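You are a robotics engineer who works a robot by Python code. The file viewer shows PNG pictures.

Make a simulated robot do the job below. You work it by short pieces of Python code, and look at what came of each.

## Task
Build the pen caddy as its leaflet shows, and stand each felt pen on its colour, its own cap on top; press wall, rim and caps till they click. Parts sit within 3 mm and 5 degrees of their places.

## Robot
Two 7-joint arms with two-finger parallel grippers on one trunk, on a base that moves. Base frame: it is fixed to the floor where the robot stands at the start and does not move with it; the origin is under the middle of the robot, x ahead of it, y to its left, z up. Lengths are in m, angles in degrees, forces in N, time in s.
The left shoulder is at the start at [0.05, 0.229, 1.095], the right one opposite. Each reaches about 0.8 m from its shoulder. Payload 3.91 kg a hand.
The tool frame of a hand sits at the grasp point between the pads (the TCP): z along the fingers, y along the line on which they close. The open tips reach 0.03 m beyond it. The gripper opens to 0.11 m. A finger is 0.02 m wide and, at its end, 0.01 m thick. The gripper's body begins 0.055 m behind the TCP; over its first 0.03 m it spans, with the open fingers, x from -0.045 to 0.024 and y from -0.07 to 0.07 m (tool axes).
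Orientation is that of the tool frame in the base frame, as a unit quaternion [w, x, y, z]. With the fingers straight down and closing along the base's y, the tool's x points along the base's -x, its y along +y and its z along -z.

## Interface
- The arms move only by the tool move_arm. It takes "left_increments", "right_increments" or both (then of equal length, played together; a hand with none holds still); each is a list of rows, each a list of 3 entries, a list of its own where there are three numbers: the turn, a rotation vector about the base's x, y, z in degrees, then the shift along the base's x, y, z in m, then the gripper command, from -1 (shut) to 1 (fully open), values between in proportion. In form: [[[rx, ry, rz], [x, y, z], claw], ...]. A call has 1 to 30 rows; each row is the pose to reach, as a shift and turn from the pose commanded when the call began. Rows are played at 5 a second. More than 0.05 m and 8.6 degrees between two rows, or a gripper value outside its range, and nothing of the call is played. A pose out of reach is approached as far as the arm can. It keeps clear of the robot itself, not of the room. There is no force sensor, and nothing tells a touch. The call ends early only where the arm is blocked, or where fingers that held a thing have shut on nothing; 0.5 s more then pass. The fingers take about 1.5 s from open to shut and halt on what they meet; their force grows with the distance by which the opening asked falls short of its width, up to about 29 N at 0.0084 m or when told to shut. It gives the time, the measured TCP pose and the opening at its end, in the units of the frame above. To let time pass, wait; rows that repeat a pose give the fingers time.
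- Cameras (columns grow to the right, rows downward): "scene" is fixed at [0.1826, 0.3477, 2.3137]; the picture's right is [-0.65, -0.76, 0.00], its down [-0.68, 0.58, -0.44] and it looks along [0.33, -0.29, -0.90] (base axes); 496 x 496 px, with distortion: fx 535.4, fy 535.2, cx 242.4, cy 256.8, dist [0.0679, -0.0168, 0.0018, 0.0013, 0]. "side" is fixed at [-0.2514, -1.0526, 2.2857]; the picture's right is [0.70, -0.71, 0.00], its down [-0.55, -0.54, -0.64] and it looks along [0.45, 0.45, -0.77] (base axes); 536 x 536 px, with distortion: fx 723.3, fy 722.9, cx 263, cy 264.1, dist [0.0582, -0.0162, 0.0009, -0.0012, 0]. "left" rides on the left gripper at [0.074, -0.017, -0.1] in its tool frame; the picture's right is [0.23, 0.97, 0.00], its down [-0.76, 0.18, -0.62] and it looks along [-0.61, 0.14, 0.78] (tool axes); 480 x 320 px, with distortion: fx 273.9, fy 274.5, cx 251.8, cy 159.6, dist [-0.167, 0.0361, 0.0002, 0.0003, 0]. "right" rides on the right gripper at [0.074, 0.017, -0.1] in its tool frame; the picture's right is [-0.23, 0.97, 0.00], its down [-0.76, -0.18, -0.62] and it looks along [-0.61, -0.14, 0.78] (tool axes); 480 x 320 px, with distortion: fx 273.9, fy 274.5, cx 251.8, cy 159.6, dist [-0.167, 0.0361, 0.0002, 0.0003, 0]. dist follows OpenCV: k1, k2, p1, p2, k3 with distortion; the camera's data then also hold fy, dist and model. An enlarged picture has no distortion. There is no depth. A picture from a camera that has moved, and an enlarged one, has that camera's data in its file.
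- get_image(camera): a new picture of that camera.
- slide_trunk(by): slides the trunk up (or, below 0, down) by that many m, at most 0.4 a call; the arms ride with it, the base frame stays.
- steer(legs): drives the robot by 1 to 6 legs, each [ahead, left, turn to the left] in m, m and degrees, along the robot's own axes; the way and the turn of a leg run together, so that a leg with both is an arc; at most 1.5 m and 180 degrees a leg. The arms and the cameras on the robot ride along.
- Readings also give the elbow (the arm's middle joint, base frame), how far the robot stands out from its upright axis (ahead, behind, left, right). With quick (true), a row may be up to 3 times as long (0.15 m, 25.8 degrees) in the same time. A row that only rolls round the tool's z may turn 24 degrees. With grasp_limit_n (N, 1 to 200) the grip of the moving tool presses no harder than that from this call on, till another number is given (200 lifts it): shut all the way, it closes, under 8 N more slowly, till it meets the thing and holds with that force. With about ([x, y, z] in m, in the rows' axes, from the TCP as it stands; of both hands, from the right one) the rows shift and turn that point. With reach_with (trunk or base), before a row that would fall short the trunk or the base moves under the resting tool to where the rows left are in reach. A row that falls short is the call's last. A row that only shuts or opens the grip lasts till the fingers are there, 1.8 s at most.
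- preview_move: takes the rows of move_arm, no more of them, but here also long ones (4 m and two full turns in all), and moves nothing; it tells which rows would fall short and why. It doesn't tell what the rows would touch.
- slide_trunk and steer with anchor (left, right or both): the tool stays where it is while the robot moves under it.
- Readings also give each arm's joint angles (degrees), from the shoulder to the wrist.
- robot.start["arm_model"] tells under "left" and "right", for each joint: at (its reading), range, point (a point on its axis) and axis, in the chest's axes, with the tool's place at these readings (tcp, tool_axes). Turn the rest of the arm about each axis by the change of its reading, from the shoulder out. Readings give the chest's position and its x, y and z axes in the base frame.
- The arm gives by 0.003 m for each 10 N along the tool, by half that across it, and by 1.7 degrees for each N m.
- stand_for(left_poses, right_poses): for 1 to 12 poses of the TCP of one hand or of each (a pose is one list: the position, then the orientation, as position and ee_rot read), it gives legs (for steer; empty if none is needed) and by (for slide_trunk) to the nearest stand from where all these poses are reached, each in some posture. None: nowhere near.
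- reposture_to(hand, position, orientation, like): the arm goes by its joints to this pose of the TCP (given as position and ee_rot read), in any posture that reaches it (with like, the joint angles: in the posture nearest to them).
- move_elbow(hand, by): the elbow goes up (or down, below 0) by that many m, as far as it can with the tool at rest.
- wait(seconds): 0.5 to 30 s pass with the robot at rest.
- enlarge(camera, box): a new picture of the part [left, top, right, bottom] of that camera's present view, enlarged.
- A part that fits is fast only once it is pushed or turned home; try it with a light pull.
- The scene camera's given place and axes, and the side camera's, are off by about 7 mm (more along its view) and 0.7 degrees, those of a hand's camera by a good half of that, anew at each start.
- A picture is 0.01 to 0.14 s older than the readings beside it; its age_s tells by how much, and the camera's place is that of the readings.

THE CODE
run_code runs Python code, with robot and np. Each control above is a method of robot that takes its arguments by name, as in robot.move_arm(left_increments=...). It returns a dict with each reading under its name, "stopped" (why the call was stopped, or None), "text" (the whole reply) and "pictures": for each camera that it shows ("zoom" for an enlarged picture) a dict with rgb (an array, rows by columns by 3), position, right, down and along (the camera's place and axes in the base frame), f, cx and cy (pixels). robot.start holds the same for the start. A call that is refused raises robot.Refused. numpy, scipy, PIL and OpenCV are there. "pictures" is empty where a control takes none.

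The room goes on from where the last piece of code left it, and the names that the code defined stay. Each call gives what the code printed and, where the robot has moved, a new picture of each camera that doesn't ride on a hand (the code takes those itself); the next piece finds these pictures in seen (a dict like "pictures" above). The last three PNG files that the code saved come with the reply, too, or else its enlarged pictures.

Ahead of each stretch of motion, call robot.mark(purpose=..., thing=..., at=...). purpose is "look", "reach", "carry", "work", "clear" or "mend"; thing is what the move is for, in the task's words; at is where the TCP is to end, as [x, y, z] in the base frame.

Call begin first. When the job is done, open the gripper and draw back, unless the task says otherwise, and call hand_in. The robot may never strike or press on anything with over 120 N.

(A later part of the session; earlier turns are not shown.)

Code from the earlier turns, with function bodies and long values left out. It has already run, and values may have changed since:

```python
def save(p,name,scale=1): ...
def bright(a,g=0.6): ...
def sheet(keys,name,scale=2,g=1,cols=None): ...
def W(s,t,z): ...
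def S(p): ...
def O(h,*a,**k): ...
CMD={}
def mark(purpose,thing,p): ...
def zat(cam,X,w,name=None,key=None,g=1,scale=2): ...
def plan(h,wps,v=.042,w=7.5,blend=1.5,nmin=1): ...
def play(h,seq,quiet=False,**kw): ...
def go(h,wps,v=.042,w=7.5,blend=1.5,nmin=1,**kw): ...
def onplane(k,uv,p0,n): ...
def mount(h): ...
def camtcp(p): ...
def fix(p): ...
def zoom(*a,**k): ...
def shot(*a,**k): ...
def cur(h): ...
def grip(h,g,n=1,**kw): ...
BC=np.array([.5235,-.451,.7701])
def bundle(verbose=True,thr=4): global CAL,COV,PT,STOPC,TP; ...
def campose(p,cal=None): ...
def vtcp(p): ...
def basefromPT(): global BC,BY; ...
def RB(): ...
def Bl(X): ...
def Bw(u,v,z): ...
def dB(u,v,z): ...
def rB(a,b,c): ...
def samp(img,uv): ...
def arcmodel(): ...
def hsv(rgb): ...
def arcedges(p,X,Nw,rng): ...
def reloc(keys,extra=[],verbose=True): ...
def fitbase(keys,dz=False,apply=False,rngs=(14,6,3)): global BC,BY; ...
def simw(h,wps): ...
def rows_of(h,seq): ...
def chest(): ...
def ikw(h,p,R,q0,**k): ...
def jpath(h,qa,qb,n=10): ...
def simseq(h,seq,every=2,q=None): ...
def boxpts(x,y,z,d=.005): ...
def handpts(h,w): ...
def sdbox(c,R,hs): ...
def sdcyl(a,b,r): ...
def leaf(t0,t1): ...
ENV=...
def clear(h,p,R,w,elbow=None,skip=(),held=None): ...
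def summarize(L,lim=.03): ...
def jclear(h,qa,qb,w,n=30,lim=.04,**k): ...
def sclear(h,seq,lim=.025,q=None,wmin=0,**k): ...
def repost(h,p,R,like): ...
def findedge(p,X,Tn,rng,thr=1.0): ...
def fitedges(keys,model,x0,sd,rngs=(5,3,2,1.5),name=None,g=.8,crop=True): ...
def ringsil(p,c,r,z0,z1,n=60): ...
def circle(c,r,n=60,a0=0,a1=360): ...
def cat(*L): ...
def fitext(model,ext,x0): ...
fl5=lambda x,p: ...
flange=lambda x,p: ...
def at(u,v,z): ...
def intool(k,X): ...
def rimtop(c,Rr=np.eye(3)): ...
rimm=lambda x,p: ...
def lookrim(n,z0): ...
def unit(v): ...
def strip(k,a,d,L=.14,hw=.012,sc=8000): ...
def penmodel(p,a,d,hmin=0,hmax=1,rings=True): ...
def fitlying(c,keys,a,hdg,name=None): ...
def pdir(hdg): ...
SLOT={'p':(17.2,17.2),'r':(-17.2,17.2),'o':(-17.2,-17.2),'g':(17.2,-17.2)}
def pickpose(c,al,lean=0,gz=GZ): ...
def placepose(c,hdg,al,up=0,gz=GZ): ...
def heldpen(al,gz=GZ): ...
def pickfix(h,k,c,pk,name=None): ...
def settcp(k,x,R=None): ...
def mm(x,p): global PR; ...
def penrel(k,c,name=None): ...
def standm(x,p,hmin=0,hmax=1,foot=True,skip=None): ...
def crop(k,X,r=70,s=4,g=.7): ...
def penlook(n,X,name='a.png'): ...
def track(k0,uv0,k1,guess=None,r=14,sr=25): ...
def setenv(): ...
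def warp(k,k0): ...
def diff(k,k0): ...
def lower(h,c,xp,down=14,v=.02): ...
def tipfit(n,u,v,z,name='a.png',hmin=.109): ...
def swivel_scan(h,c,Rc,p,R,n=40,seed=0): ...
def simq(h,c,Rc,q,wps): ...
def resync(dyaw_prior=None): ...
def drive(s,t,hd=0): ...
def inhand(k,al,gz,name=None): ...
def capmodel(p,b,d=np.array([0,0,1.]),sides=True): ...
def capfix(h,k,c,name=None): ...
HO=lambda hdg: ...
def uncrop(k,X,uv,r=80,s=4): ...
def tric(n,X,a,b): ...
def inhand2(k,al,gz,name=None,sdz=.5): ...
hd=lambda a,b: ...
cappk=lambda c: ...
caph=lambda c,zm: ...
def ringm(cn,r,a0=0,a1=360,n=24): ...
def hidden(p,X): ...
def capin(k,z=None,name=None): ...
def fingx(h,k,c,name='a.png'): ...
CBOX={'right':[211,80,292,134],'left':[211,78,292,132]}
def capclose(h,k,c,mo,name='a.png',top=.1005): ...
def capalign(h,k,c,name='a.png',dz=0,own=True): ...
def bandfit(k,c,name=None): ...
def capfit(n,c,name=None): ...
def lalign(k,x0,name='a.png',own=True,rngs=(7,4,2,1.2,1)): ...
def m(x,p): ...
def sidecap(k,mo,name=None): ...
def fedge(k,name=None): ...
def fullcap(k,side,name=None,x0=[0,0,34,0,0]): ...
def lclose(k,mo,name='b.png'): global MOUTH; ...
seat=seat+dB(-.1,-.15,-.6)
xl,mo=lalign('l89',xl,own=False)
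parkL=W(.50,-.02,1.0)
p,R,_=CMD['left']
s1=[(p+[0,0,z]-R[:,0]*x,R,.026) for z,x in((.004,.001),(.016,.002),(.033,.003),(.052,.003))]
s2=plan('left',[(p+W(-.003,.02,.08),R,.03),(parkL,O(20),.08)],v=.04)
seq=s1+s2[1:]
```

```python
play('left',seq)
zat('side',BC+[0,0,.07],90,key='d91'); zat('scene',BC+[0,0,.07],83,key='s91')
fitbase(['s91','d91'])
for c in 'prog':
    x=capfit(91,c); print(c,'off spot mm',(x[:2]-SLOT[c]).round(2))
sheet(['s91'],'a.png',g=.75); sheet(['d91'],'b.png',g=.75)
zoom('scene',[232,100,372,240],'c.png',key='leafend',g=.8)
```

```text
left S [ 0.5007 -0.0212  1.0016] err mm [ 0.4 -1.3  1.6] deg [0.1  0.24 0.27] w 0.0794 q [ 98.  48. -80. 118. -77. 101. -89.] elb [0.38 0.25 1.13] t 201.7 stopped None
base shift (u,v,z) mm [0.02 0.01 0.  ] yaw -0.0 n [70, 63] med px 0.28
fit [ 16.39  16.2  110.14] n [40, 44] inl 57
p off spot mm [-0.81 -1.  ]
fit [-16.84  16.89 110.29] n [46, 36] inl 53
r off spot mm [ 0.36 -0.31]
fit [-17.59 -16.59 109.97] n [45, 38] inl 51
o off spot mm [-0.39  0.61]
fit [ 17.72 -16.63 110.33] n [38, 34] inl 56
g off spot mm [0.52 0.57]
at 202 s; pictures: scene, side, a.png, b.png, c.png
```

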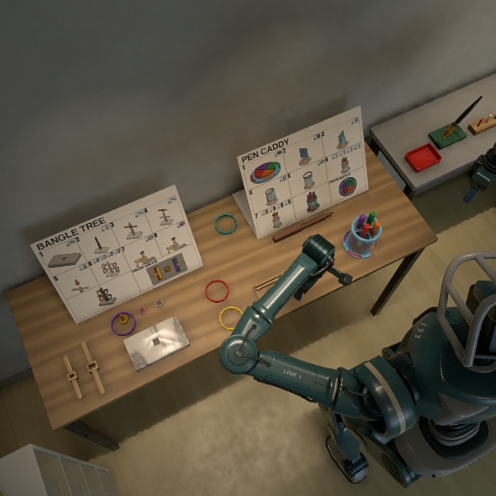

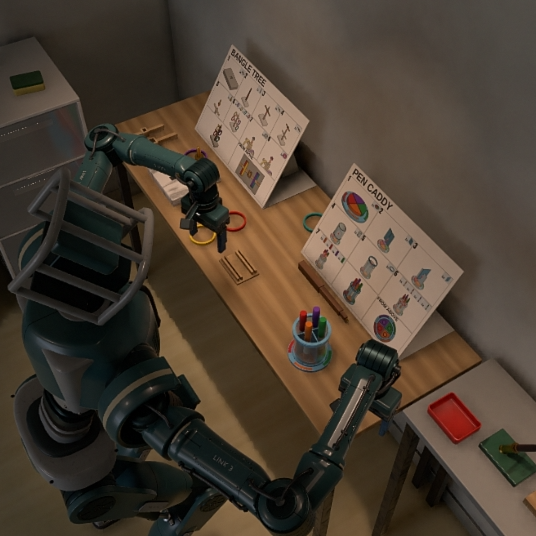

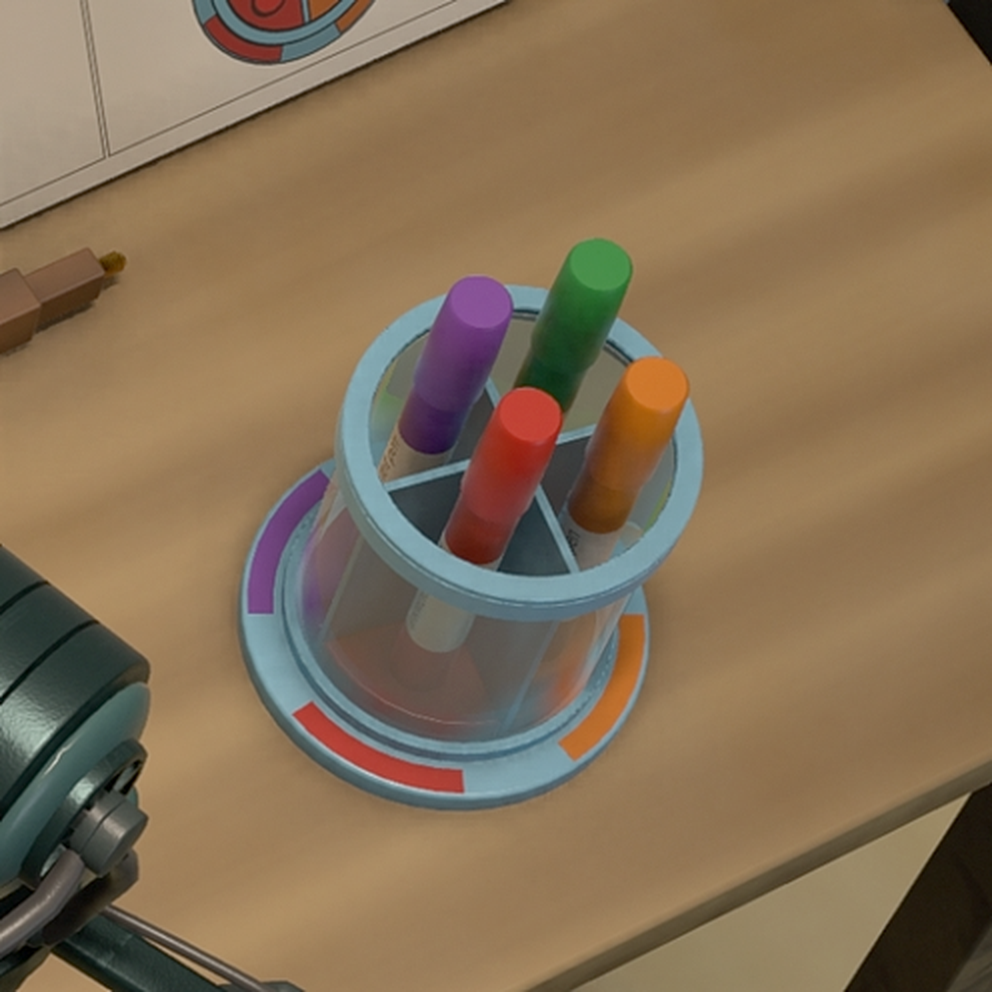

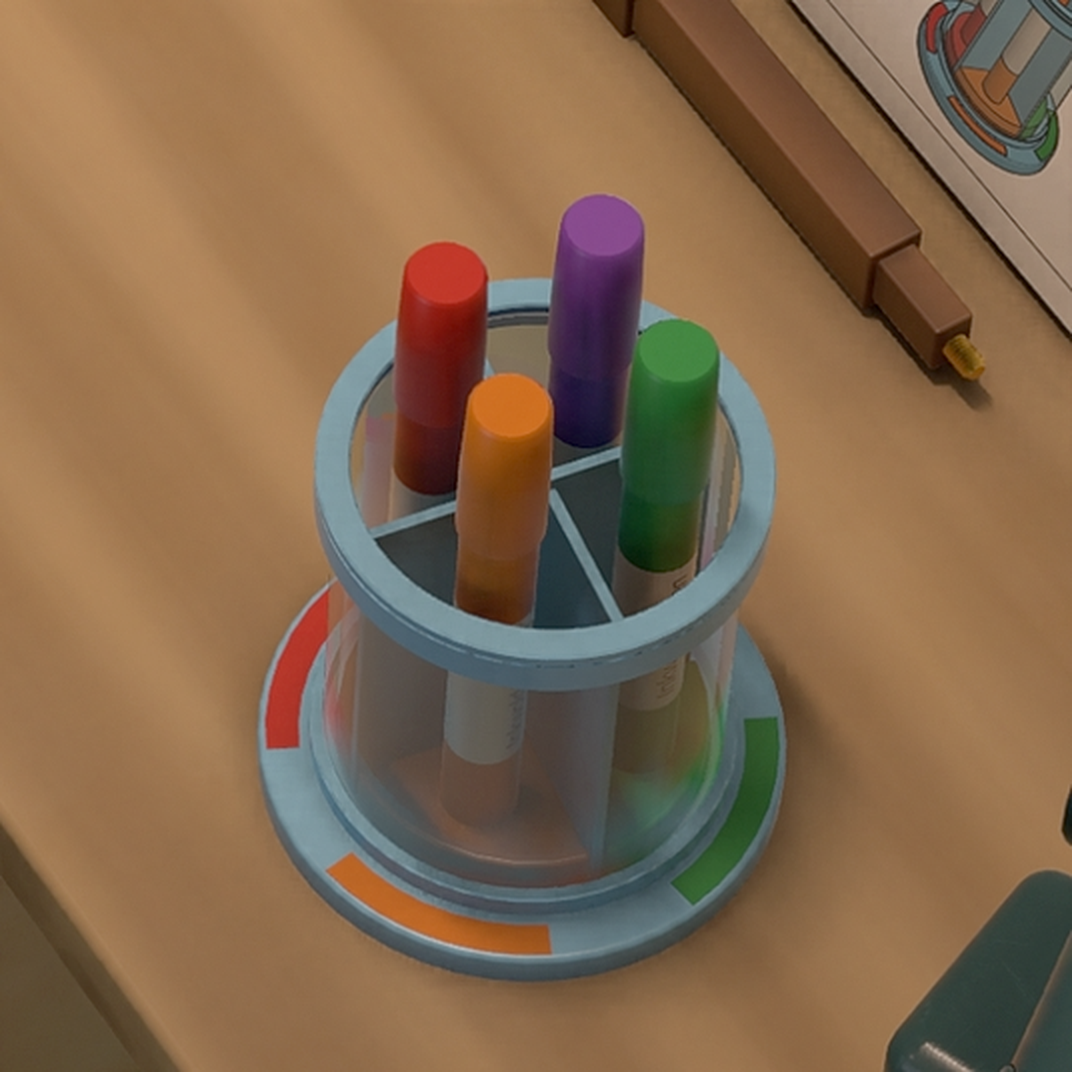

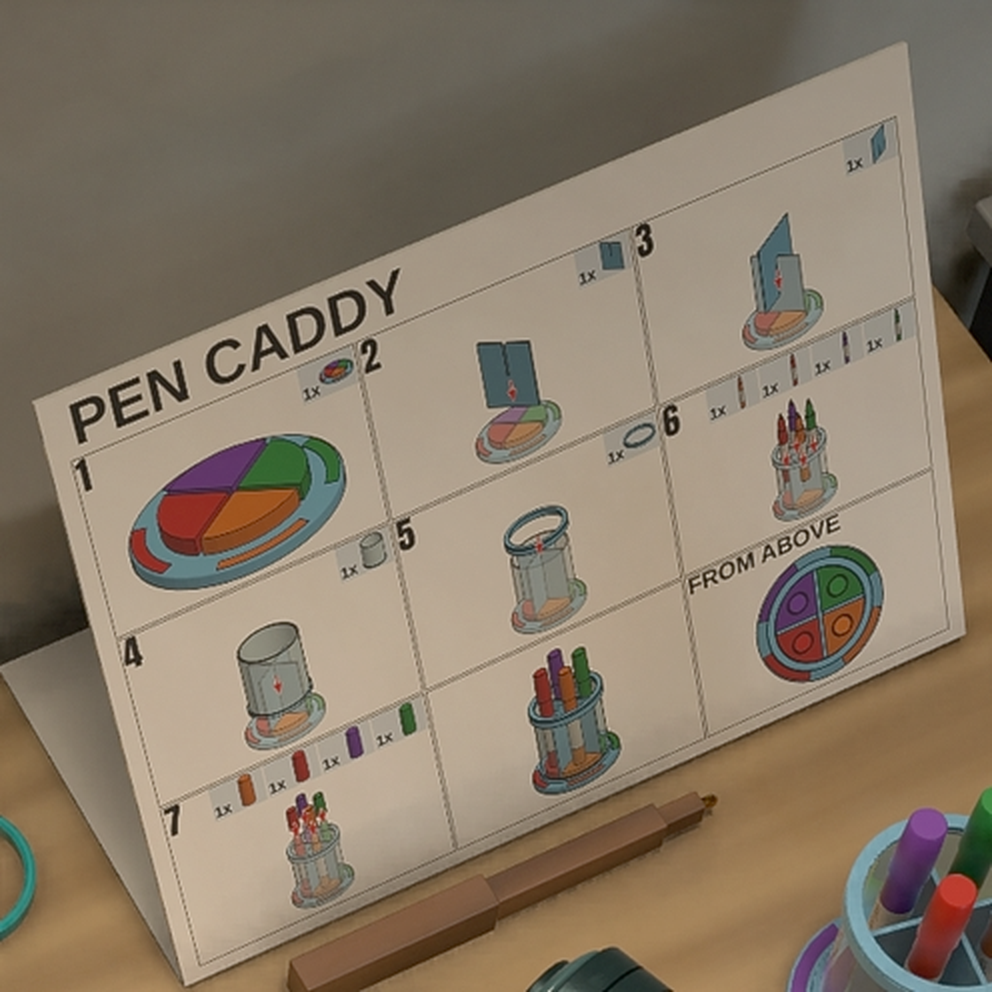

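```python
for c in 'prog':
    def m(x,p):
        a=Bw(x[0],x[1],9.7); d=RB()@unit([np.radians(x[2]),np.radians(x[3]),1])
        X,T=penmodel(p,a,d,.02,.098); X2,T2=capmodel(p,a+.1005*d,d); return np.vstack([X,X2]),np.vstack([T,T2])
    print(c,end=' '); fitedges(['s91','d91'],m,[*SLOT[c],0,0],[3,3,3,3],rngs=(4,3,2,1.5))
for cam,n in(('scene','a.png'),('side','b.png')):
    a=robot.start['pictures'][cam]['rgb']; b=robot.get_image(camera=cam)['pictures'][cam]['rgb']
    save(np.concatenate([bright(np.array(a),.8),bright(np.array(b),.8)],1),n,1.5)
```

```text
p fit [16.83 15.47 -0.3   0.18] n [67, 70] inl 99
r fit [-16.46  17.16  -0.22  -0.2 ] n [84, 55] inl 90
o fit [-17.58 -16.61  -0.05   0.06] n [71, 71] inl 94
g fit [ 17.97 -16.6   -0.14  -0.03] n [63, 64] inl 84
at 202 s; pictures: a.png, b.png
```

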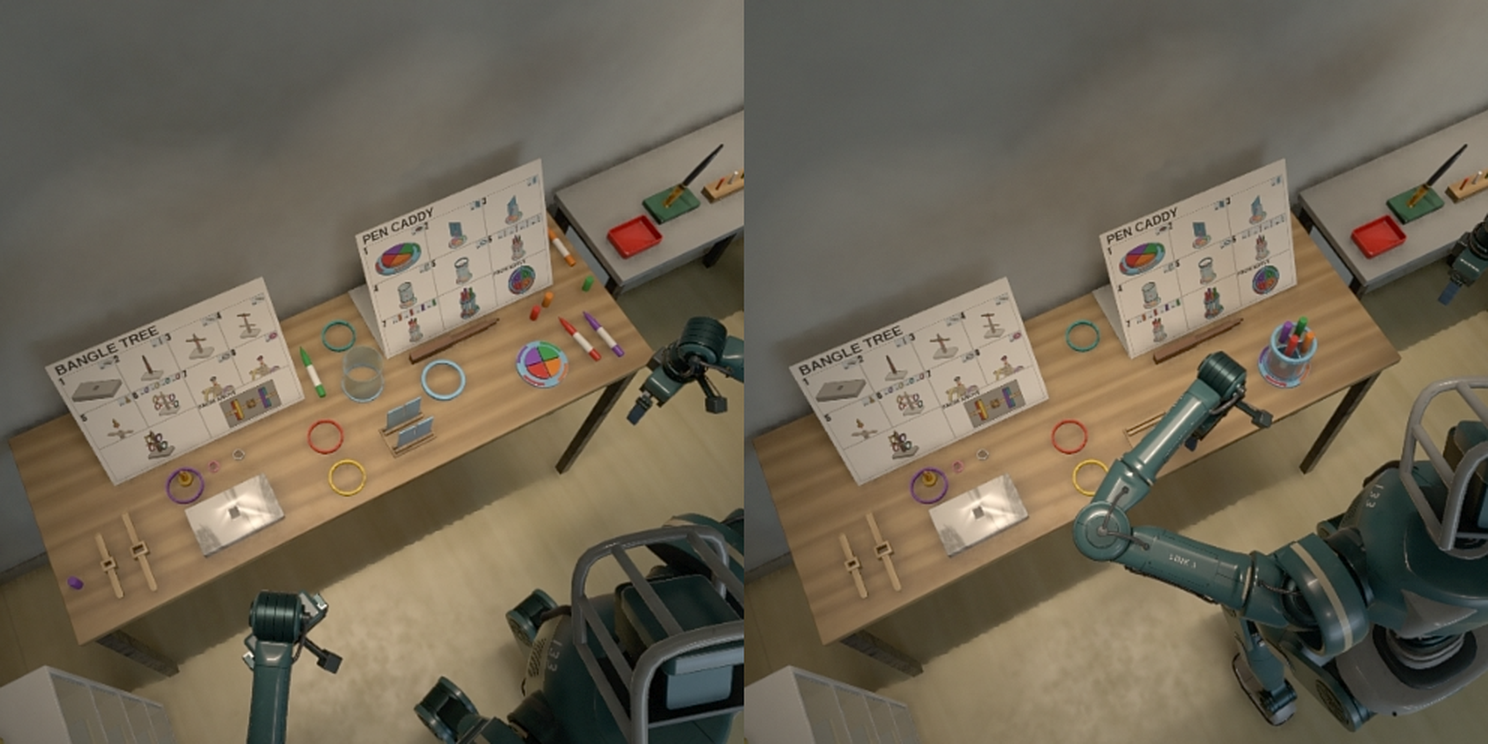

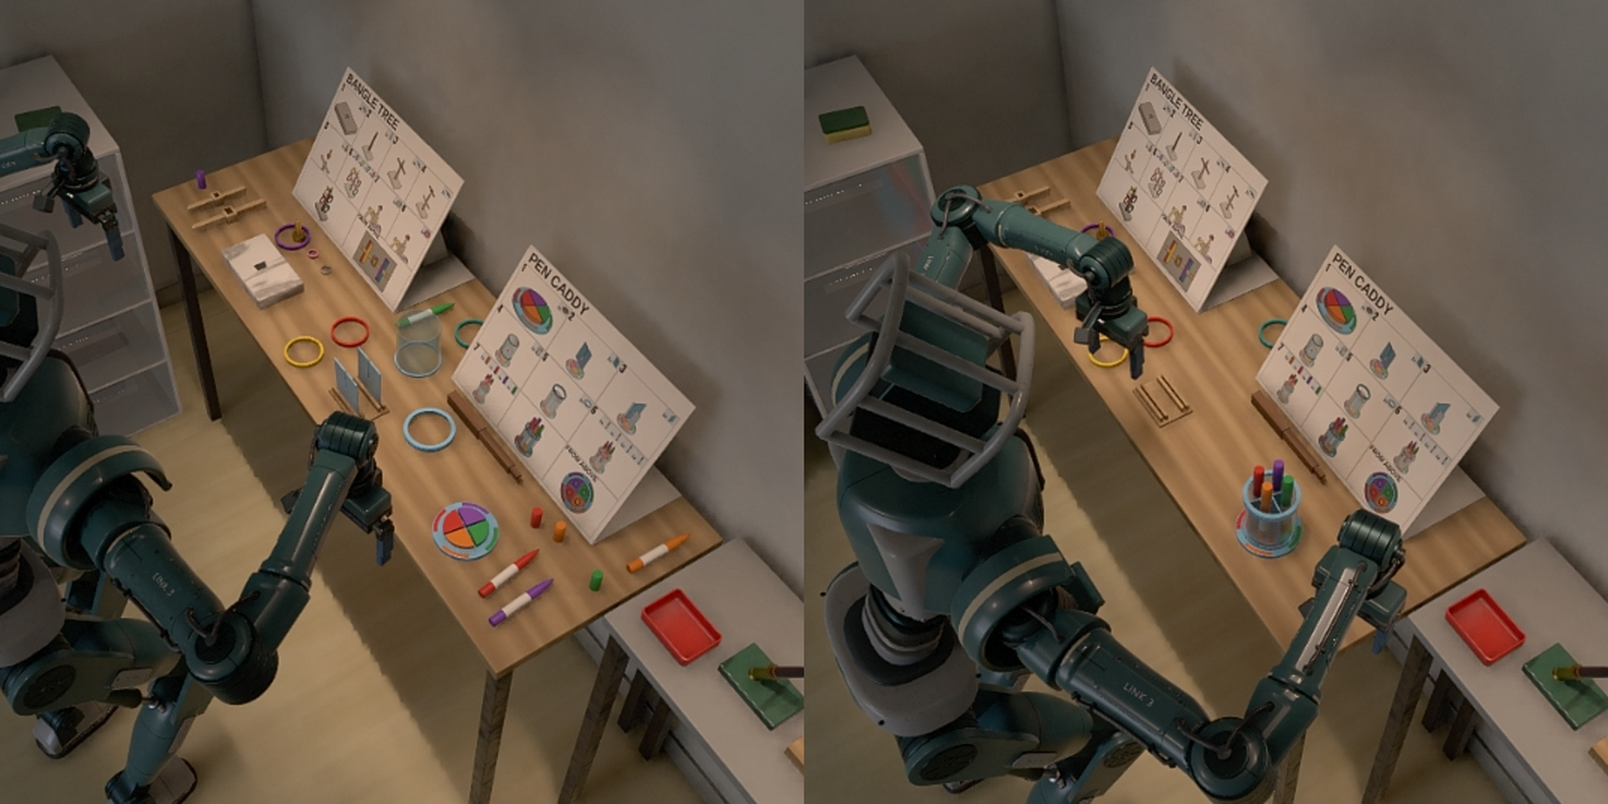

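Request:
hand_in()

```text
Handed in.
```

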